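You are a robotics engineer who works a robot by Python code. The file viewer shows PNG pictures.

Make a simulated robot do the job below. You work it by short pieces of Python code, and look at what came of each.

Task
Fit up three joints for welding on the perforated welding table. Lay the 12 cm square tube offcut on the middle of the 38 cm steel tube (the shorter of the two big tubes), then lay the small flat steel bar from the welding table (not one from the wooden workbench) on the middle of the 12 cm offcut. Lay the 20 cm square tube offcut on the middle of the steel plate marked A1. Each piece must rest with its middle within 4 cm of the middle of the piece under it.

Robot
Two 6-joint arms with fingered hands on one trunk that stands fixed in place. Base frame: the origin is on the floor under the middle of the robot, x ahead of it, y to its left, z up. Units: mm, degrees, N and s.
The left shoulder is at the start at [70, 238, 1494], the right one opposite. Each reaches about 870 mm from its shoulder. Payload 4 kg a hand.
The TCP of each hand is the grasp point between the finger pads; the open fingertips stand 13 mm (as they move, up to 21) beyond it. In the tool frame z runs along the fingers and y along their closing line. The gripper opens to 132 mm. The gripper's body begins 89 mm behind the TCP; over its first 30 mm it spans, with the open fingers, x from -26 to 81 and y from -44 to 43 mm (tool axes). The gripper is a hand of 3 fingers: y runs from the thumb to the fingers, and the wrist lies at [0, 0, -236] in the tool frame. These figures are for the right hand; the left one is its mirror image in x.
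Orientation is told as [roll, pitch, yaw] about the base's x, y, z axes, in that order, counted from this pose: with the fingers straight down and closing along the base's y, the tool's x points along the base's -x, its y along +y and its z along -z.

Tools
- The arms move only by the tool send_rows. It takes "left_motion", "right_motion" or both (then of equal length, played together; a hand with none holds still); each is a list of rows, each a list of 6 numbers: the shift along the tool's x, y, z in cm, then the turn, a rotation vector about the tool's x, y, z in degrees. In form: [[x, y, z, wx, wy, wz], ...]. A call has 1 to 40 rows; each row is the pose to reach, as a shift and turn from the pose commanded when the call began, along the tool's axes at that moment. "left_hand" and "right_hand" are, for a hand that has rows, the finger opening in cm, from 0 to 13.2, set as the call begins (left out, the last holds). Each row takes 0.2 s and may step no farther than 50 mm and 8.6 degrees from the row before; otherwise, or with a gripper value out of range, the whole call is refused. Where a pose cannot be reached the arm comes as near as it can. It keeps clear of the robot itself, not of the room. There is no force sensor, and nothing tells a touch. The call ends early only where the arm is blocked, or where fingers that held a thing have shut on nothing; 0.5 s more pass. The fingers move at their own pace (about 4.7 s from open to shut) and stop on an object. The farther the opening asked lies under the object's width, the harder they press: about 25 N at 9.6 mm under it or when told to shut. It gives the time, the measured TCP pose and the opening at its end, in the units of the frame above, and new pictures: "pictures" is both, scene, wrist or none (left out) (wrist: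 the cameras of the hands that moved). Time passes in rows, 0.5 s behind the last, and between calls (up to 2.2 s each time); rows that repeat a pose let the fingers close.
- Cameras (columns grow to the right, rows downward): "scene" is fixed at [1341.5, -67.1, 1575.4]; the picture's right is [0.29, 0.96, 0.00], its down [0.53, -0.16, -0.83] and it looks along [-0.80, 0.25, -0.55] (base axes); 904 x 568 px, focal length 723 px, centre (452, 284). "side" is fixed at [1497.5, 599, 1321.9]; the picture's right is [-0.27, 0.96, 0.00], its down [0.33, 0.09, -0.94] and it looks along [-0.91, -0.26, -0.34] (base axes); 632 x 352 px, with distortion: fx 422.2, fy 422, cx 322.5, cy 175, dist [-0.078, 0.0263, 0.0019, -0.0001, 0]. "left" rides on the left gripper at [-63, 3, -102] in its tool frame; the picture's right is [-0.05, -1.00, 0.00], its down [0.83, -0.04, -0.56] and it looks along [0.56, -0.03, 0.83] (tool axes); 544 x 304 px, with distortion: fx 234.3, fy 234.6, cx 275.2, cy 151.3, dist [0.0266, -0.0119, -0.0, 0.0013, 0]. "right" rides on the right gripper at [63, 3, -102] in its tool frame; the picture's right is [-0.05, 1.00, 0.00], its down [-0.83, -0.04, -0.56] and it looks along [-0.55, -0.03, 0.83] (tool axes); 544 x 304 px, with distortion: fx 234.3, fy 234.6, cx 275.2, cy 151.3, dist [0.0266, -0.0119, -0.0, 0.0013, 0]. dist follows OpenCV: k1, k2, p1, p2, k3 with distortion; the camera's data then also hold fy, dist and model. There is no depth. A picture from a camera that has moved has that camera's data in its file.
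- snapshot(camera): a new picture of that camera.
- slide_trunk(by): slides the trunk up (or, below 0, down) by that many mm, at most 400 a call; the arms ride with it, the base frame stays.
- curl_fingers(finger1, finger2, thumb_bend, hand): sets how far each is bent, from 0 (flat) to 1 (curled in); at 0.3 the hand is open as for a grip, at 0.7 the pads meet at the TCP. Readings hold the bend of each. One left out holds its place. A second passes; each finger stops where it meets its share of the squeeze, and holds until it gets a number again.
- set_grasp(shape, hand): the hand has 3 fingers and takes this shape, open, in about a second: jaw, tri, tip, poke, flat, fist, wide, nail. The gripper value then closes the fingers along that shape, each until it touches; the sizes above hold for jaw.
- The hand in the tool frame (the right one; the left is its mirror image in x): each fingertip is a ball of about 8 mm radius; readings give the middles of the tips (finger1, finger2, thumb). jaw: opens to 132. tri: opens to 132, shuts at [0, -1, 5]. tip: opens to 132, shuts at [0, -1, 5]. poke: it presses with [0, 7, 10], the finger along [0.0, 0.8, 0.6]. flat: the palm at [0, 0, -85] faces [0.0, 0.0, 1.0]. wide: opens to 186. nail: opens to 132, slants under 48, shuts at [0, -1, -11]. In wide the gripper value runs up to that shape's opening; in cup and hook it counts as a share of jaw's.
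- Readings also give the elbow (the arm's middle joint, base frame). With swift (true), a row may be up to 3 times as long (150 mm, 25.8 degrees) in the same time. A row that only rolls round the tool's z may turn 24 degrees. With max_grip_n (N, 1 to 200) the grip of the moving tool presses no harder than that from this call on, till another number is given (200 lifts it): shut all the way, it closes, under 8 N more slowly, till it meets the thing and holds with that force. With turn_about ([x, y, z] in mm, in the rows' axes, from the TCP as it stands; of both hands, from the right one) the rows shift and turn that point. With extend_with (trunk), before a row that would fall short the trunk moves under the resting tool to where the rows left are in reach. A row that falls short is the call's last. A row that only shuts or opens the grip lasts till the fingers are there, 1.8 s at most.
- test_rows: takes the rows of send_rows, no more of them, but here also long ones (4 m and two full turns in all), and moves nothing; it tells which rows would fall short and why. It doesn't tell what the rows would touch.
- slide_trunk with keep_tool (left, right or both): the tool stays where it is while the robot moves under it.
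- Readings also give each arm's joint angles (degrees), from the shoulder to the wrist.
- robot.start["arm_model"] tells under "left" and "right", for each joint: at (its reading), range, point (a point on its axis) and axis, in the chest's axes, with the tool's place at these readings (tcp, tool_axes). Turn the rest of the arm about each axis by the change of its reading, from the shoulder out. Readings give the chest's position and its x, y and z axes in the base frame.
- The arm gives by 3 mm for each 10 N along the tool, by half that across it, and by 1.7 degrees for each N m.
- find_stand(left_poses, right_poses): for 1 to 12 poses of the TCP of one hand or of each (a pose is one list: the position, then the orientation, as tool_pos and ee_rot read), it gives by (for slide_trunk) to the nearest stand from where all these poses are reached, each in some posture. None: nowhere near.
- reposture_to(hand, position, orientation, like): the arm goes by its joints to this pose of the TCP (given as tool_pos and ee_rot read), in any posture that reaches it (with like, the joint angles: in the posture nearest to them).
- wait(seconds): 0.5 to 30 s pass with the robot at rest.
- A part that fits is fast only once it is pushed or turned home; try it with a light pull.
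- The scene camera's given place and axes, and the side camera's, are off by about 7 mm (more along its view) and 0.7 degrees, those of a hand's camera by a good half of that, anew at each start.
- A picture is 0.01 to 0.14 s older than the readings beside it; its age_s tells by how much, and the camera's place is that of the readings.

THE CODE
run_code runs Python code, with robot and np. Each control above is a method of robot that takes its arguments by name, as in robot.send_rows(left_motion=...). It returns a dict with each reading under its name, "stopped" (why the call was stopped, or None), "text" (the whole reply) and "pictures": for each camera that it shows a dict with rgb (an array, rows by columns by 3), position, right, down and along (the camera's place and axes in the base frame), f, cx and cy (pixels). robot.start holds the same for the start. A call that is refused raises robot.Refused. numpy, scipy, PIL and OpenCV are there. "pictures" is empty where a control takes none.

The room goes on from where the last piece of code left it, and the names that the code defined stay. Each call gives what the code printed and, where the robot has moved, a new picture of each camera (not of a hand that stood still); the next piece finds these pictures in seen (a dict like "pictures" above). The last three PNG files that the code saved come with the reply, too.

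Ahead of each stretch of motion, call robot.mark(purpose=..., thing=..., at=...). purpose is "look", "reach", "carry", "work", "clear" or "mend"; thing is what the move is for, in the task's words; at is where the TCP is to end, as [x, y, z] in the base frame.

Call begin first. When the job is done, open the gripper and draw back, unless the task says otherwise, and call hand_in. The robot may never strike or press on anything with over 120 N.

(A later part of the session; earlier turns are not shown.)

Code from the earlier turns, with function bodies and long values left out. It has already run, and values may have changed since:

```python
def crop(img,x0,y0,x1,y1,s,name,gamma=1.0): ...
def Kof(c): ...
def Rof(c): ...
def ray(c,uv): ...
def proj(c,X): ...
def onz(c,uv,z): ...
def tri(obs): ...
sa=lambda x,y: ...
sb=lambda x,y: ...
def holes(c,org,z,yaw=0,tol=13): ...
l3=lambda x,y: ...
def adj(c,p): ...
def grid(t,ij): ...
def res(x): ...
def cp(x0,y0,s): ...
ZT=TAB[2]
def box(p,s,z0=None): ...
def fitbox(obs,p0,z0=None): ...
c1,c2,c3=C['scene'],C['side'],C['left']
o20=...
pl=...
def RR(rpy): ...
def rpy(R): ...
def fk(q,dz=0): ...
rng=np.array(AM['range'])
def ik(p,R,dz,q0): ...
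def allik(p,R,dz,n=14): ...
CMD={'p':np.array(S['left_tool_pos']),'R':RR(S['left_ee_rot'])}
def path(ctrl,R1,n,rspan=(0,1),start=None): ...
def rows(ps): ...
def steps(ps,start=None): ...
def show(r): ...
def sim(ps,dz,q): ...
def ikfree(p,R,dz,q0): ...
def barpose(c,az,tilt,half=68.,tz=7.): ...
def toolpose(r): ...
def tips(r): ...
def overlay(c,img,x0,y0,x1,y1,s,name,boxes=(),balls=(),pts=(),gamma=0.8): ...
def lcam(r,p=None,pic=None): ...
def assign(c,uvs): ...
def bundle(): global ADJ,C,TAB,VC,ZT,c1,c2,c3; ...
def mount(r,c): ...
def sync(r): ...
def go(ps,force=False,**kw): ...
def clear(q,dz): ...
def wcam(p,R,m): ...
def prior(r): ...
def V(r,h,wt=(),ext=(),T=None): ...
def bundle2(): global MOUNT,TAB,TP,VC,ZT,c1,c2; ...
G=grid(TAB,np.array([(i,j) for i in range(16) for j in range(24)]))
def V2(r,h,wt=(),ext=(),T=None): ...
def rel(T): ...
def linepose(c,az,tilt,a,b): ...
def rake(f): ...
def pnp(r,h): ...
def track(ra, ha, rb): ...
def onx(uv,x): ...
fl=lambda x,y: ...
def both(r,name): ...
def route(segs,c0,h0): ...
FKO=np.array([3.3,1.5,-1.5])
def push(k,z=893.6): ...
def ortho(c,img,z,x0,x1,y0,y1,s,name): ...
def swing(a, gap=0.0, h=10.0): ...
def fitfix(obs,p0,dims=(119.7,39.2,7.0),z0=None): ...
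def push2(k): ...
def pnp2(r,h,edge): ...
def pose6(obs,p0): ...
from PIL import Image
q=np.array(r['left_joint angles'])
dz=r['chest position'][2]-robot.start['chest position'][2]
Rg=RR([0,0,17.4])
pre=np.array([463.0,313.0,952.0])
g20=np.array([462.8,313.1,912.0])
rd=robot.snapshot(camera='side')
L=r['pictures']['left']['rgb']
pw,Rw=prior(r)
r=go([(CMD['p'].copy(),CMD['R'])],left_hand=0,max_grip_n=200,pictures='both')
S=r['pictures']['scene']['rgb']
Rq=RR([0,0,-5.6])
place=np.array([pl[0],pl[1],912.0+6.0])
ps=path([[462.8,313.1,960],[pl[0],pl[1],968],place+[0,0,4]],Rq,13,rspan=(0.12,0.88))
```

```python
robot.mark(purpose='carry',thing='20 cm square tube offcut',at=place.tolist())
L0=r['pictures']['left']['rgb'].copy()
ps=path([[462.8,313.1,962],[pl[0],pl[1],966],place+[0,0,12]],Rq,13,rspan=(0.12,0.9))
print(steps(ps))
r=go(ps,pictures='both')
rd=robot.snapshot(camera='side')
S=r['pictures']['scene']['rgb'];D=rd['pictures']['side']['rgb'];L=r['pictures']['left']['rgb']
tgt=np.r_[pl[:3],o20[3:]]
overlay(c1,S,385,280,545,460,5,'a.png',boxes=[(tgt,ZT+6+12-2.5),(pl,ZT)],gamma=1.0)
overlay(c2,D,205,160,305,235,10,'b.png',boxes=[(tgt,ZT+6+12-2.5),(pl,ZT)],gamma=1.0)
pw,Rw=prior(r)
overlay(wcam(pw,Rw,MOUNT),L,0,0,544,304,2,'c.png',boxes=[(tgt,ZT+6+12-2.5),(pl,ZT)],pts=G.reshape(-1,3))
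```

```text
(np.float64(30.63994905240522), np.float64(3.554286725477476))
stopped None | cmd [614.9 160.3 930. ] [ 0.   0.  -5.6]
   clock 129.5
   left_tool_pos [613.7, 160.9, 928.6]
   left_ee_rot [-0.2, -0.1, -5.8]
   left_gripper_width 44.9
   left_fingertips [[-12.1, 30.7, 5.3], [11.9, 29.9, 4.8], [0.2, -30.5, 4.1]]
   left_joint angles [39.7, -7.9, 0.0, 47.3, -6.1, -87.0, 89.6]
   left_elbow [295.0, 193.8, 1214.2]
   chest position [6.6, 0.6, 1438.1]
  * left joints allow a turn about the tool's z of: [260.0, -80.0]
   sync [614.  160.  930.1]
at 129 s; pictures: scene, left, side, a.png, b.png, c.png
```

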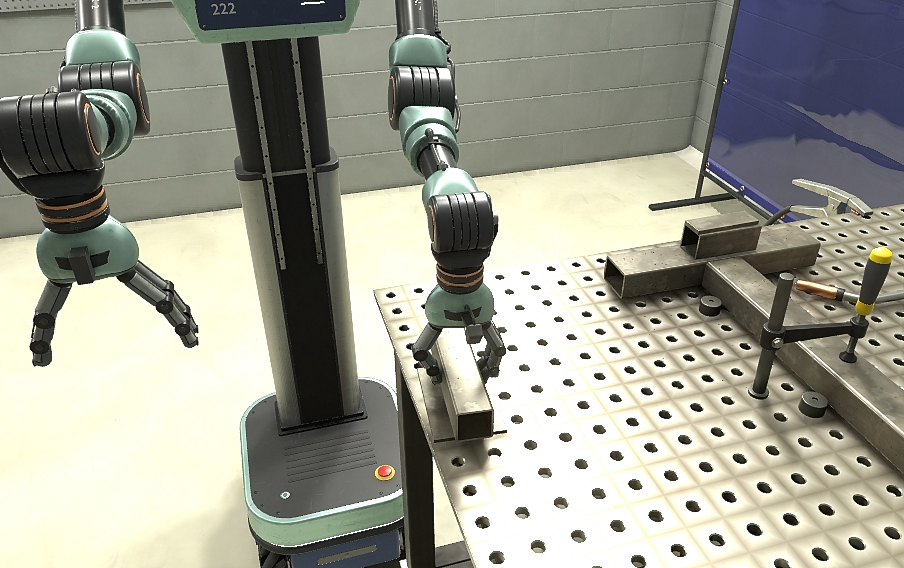

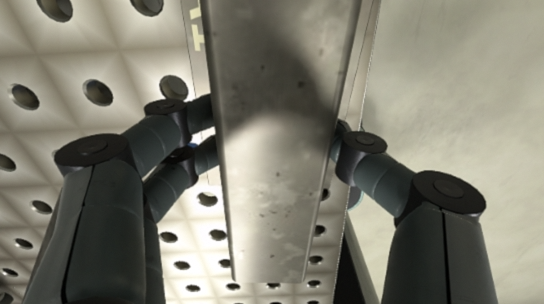

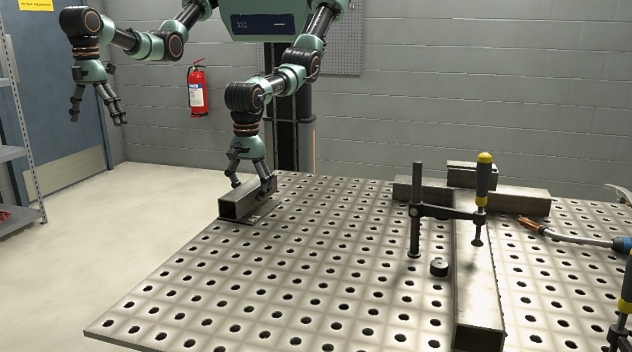

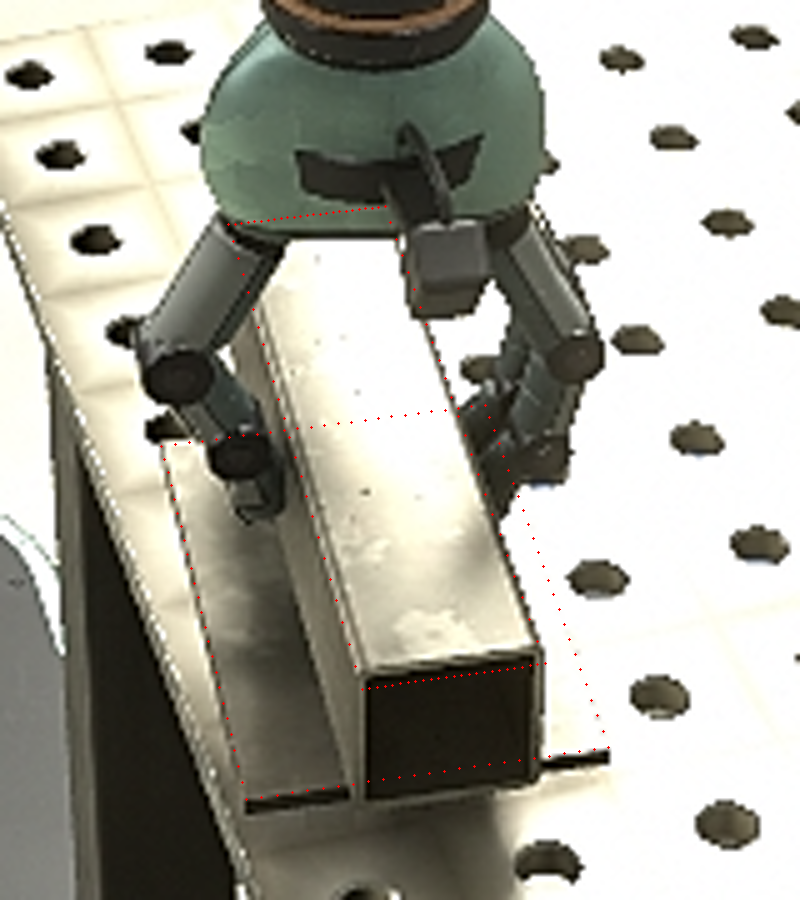

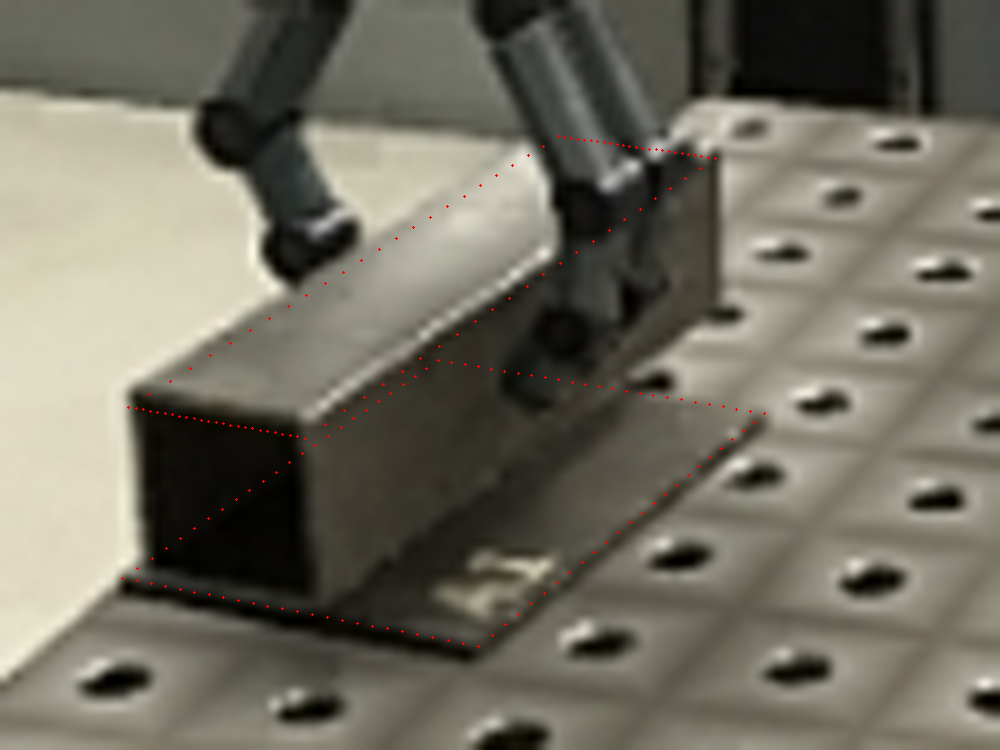

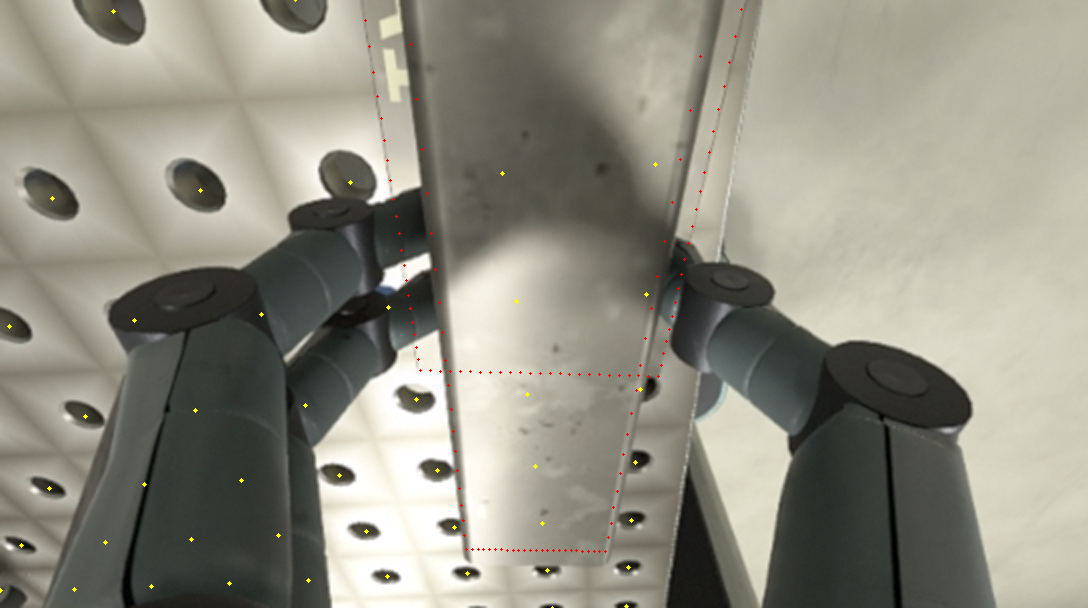

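```python
place=np.array([615.4,160.3,917.0])
robot.mark(purpose='carry',thing='20 cm square tube offcut',at=place.tolist())
r=go(path([place],Rq,3),pictures='both')
rd=robot.snapshot(camera='side')
S=r['pictures']['scene']['rgb'];D=rd['pictures']['side']['rgb'];L=r['pictures']['left']['rgb']
overlay(c1,S,385,280,545,460,5,'a.png',boxes=[(tgt,ZT+5.7),(pl,ZT)],gamma=1.0)
overlay(c2,D,205,160,305,235,10,'b.png',boxes=[(tgt,ZT+5.7),(pl,ZT)],gamma=0.7)
```

```text
stopped None | cmd [615.4 160.3 917. ] [ 0.   0.  -5.6]
   clock 130.4
   left_tool_pos [615.9, 159.1, 917.3]
   left_ee_rot [-0.2, -0.1, -5.7]
   left_gripper_width 44.9
   left_fingertips [[-12.1, 30.7, 5.3], [11.9, 29.9, 4.8], [0.2, -30.5, 4.1]]
   left_joint angles [40.8, -7.9, 0.0, 43.0, -6.0, -83.8, 90.0]
   left_elbow [295.4, 193.4, 1216.9]
   chest position [6.6, 0.7, 1438.1]
  * left joints allow a turn about the tool's z of: [260.0, -80.0]
   sync [615.  160.  917.1]
at 130 s; pictures: scene, left, side, a.png, b.png
```

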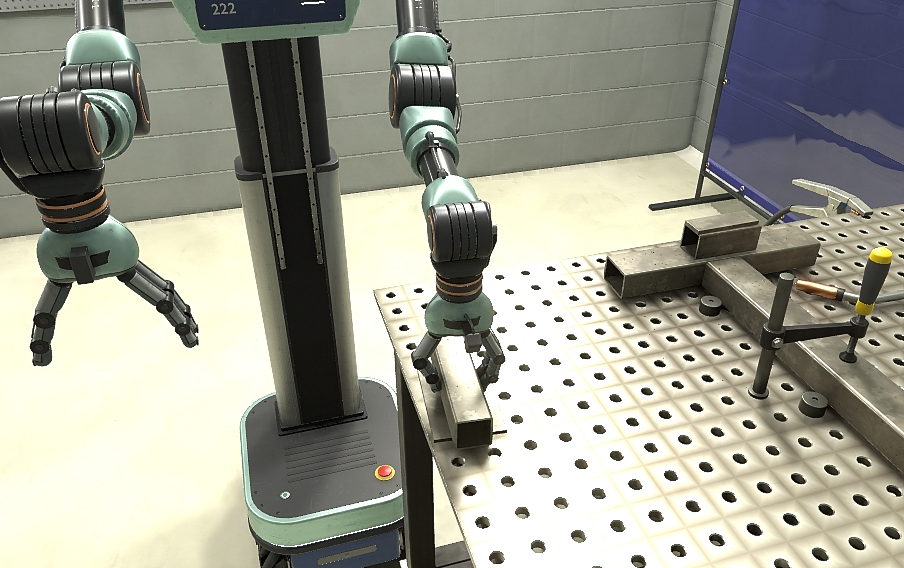

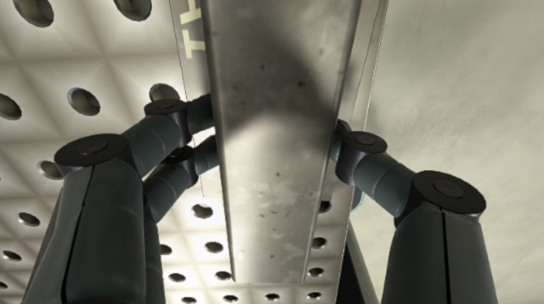

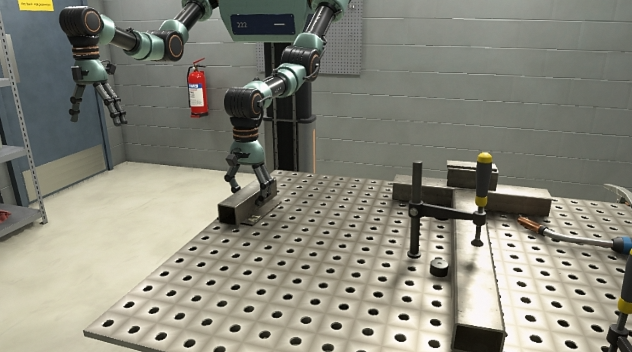

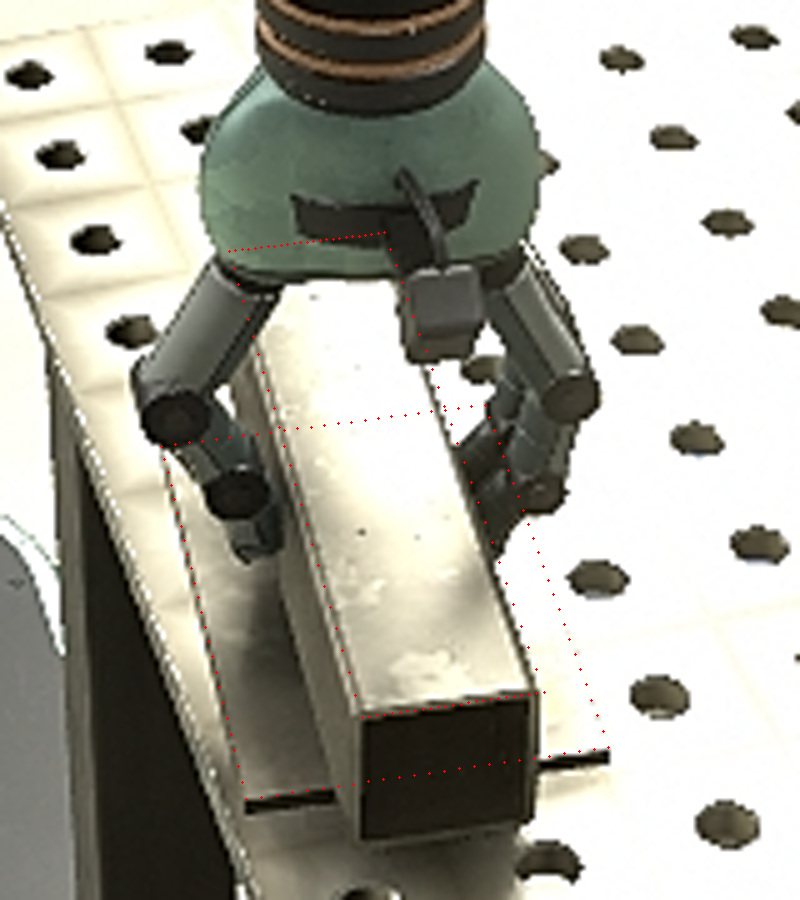

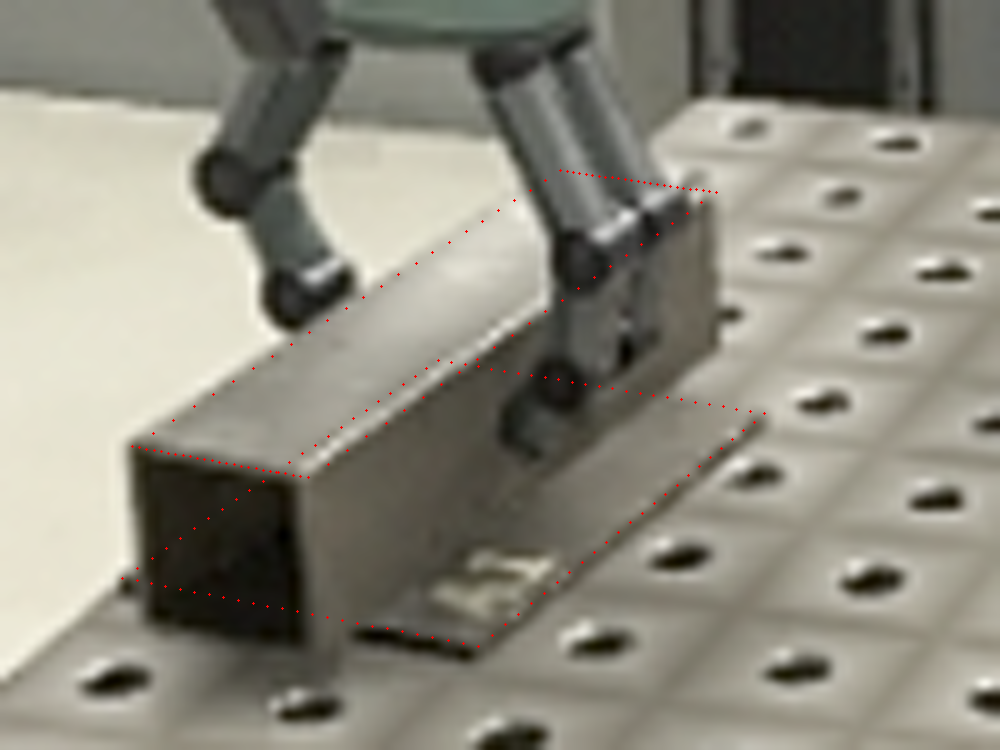

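```python
up=np.array([610.0,165.0,1060.0])
psu=path([[615.4,160.3,990],up],Rq,7)
print(steps(psu));qq=sim([(p-FKO,R) for p,R in psu],dz,np.array(r['left_joint angles']))
t=robot.test_rows(left_motion=np.array(rows(psu)).tolist())['text'];print(t)
assert 'every row is in reach' in t
robot.mark(purpose='clear',thing='20 cm square tube offcut',at=up.tolist())
r=go([(CMD['p'].copy(),CMD['R'])],left_hand=7.6)
assert r['left_gripper_width']>66
r=go(psu,pictures='both')
rd=robot.snapshot(camera='side')
S=r['pictures']['scene']['rgb'];D=rd['pictures']['side']['rgb'];L=r['pictures']['left']['rgb']
overlay(c1,S,385,300,545,460,6,'a.png',boxes=[(tgt,ZT+5.7),(pl,ZT)],gamma=1.0)
crop(S,595,195,835,310,5,'b.png',0.8)
crop(D,385,145,560,225,7,'c.png',0.7)
```

```text
(np.float64(31.873458668611658), np.float64(7.932412309495617e-16))
[612.1 158.8 925.6] [ 41.7  -7.8   0.   42.6  -5.9 -84.5  90.2] e0.0 [ 302.9  193.2 1221.6]
[611.9 159.  945.5] [ 40.7  -8.1   0.   47.9  -6.1 -88.9  89.8] e0.0 [ 298.9  191.7 1217.7]
[611.3 159.5 974.2] [ 40.   -8.4   0.   54.3  -6.5 -94.5  89.3] e0.0 [ 296.   189.9 1215.1]
[ 610.1  160.5 1006. ] [  39.9   -8.7    0.    60.1   -6.8 -100.3   88.8] e0.0 [ 295.7  188.2 1215.2]
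[ 608.6  161.9 1034.6] [  40.4   -8.9    0.    64.5   -7.  -105.2   88.4] e0.0 [ 297.4  187.1 1217.1]
[ 607.2  163.  1054.4] [  41.    -9.     0.    67.2   -7.2 -108.4   88.1] e0.0 [ 299.5  186.5 1219.4]
[ 606.7  163.5 1061.5] [  41.2   -9.1    0.    68.1   -7.2 -109.5   88. ] e0.0 [ 300.4  186.3 1220.4]
every row is in reach
left fingertips at the last pose, as now bent (base frame): [[624.0, 194.0, 1055.0], [600.0, 196.0, 1055.0], [606.0, 134.0, 1056.0]]
stopped None | cmd [615.4 160.3 917. ] [ 0.   0.  -5.6]
   clock 131.7
   left_tool_pos [615.9, 159.4, 917.8]
   left_ee_rot [-0.1, -0.1, -5.8]
   left_gripper_width 75.1
   left_fingertips [[-11.7, 46.3, 6.6], [13.1, 46.5, 5.1], [0.1, -47.6, 3.2]]
   left_joint angles [41.1, -7.8, 0.0, 42.5, -5.8, -83.6, 90.0]
   left_elbow [300.0, 189.1, 1220.1]
   chest position [5.5, 0.3, 1439.9]
  * left joints allow a turn about the tool's z of: [260.0, -80.0]
   sync [615.3 160.3 917. ]
stopped None | cmd [ 610.  165. 1060.] [ 0.   0.  -5.6]
   clock 134.1
   left_tool_pos [610.6, 165.6, 1059.4]
   left_ee_rot [-0.1, -0.1, -5.8]
   left_gripper_width 75.2
   left_fingertips [[-11.7, 46.3, 6.6], [13.1, 46.5, 5.1], [0.1, -47.6, 3.2]]
   left_joint angles [40.8, -8.9, 0.0, 69.0, -7.1, -109.7, 87.6]
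   left_elbow [301.3, 187.4, 1219.8]
   chest position [5.6, 0.3, 1439.9]
  * left joints allow a turn about the tool's z of: [260.0, -80.0]
   sync [ 610.  165. 1060.]
at 134 s; pictures: scene, left, side, a.png, b.png, c.png
```

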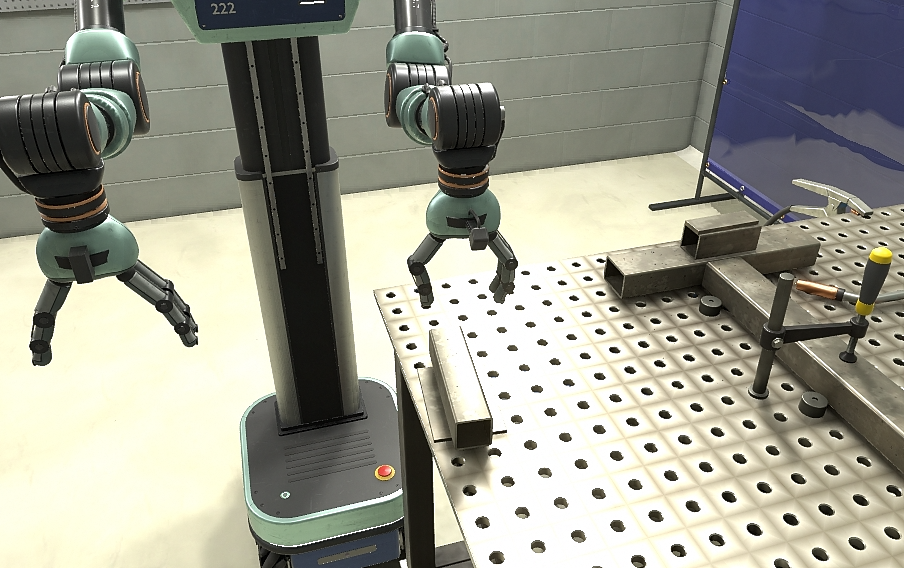

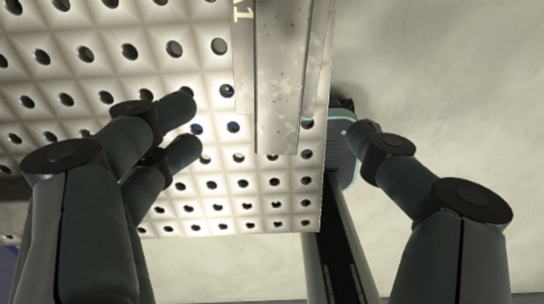

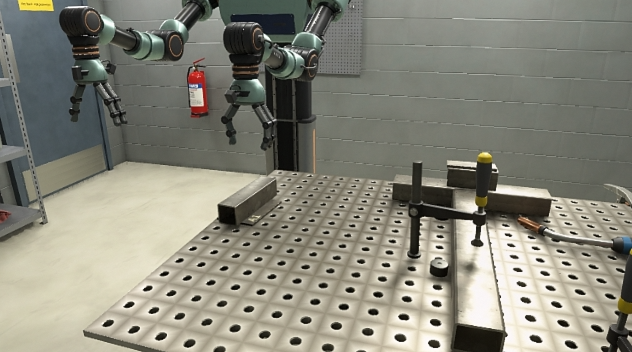

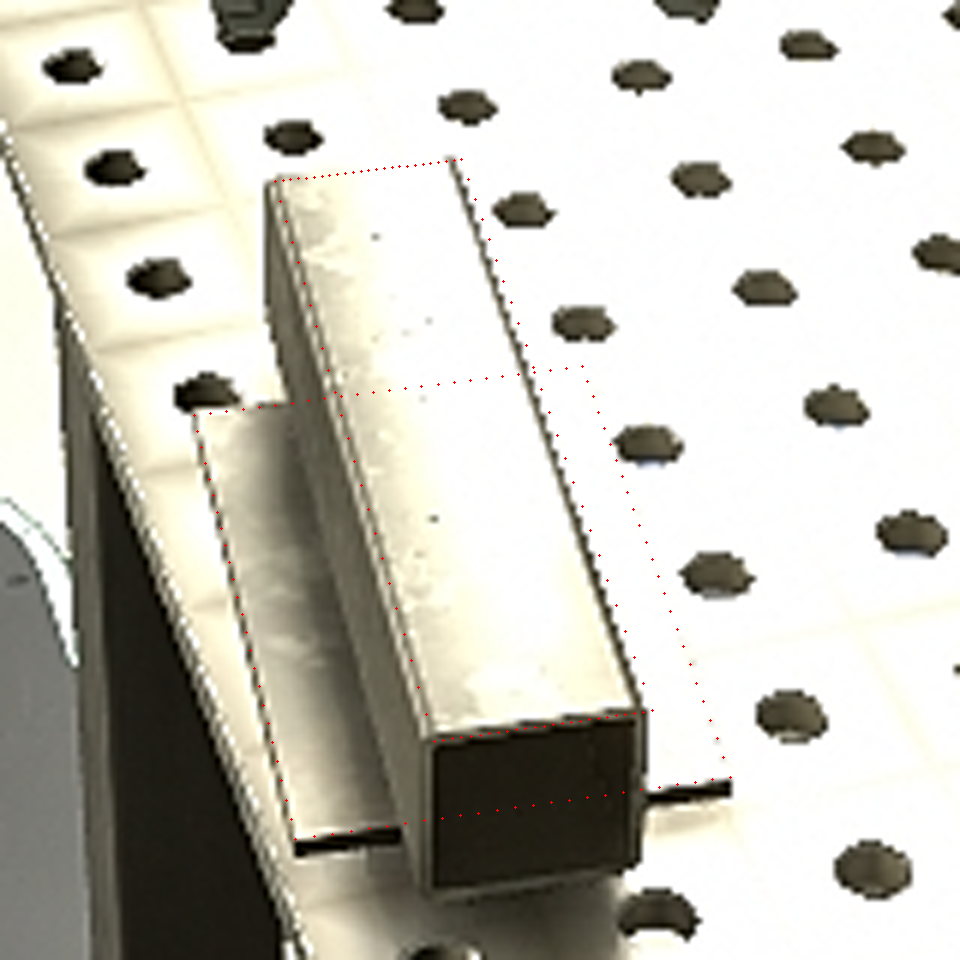

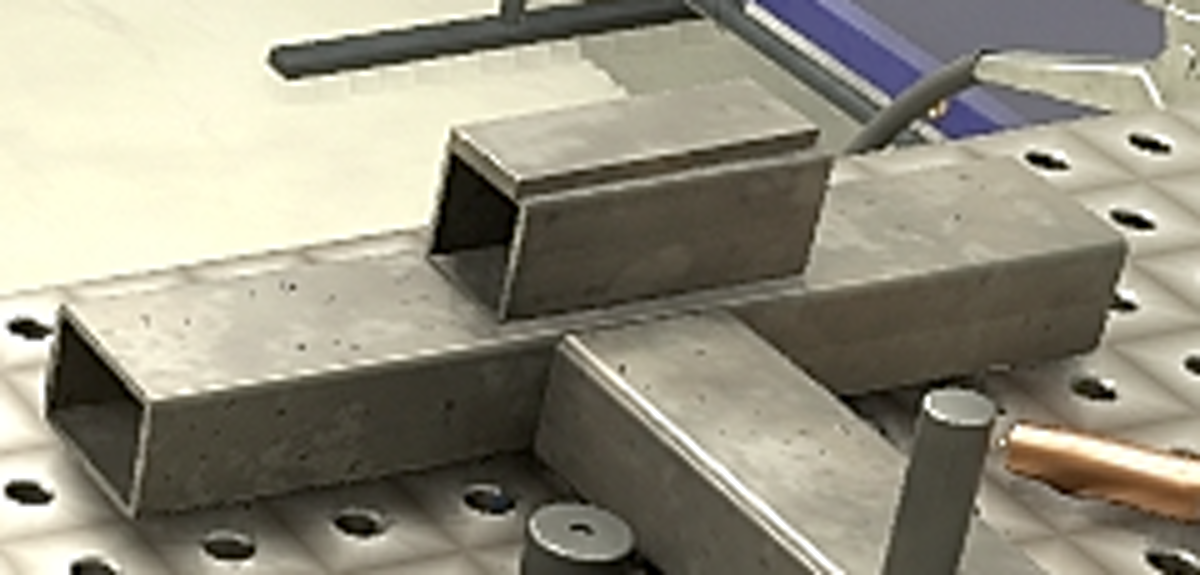

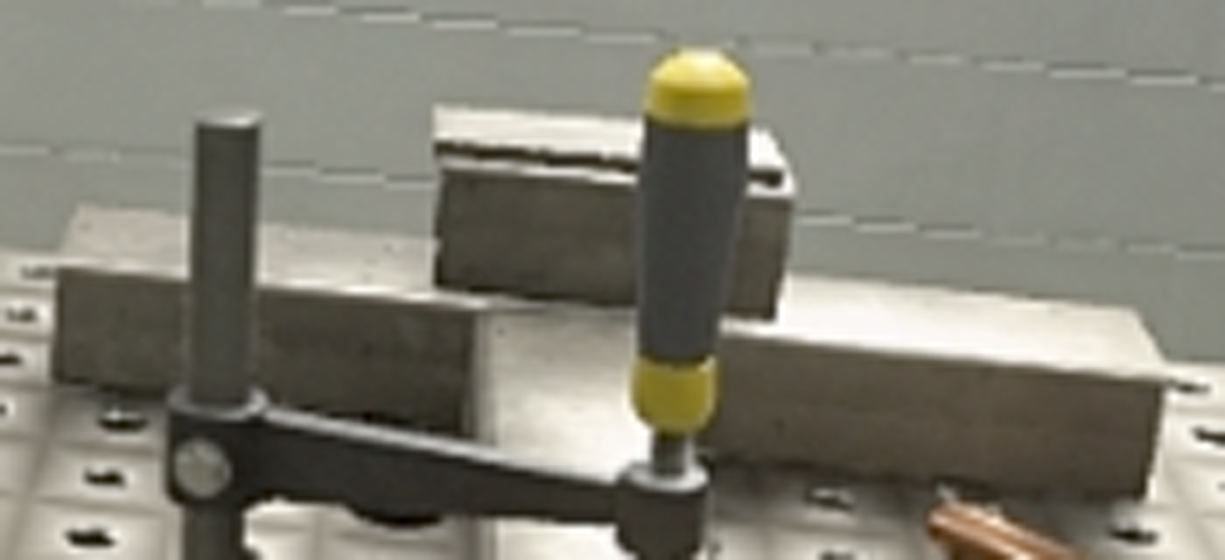

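```python
def U(x0,y0,s): return lambda u,v: np.array([x0+(u+.5)/s-.5,y0+(v+.5)/s-.5])
b=U(595,195,5);a=U(385,300,6)
mid=lambda f,pts,z: np.mean([onz(c1,f(*p),z) for p in pts],0)
mt=mid(b,[(61,305),(149,401),(1128,237),(1003,156)],935)
mo=(onz(c1,b(446,151),985)+onz(c1,b(833,156),985))/2
mb=mid(b,[(452,129),(518,184),(820,129),(748,78)],992)
m20=mid(a,[(270,181),(452,157),(646,708),(430,738)],ZT+5.7+49)
print('tube',mt,'12cm',mo,'bar',mb,'20cm',m20,'plate',pl[:2])
print('offsets',np.linalg.norm((mo-mt)[:2]),np.linalg.norm((mb-mo)[:2]),np.linalg.norm(m20[:2]-pl[:2]))
S0=robot.start['pictures']['scene']['rgb']
Image.fromarray(np.vstack([S0[150:,350:],S[150:,350:]])).resize((831,1254),Image.LANCZOS).save('a.png')
```

```text
tube [428.6 688.4 935. ] 12cm [434.4 688.4 985. ] bar [429.8 688.6 992. ] 20cm [613.4 159.3 935. ] plate [614.9 160.3]
offsets 5.77855805346164 4.591612961891898 1.836202354990191
at 134 s; pictures: a.png
```

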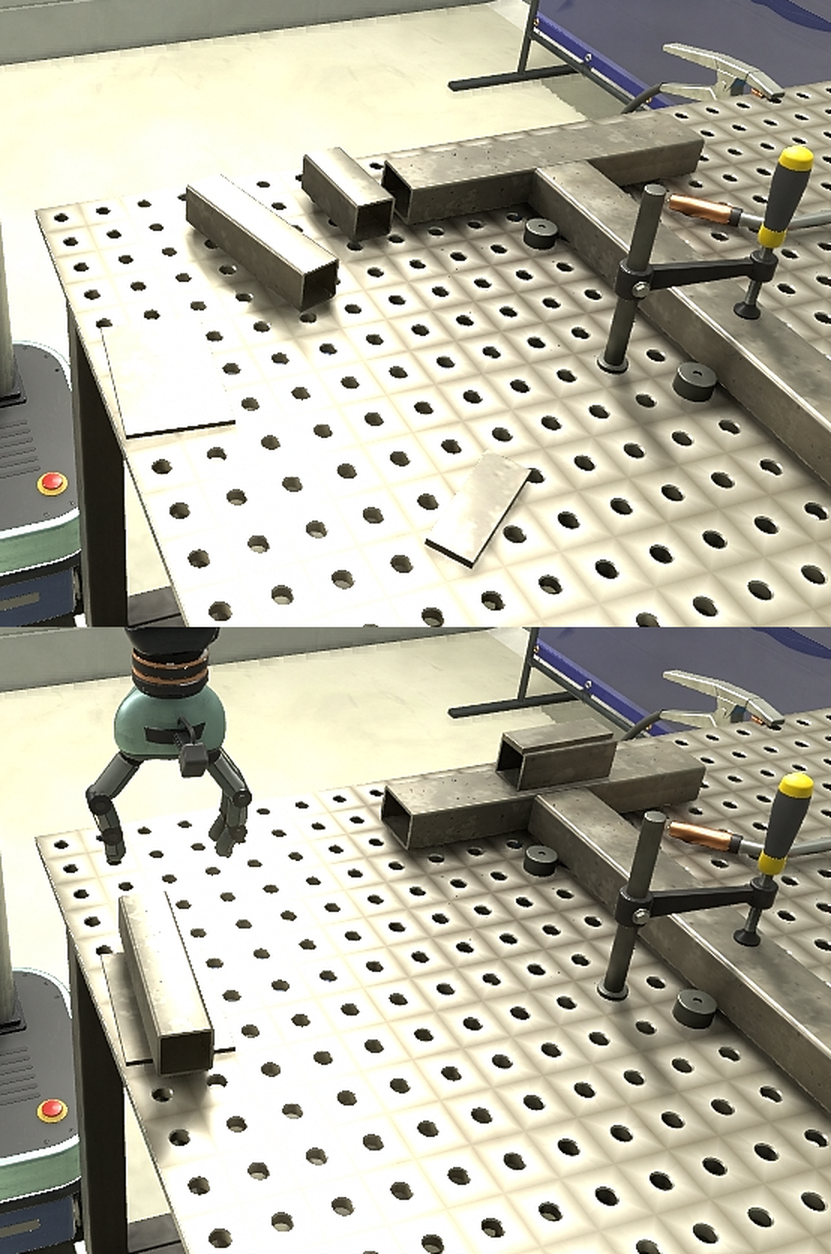

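Request:
hand_in()

```text
Handed in.
```

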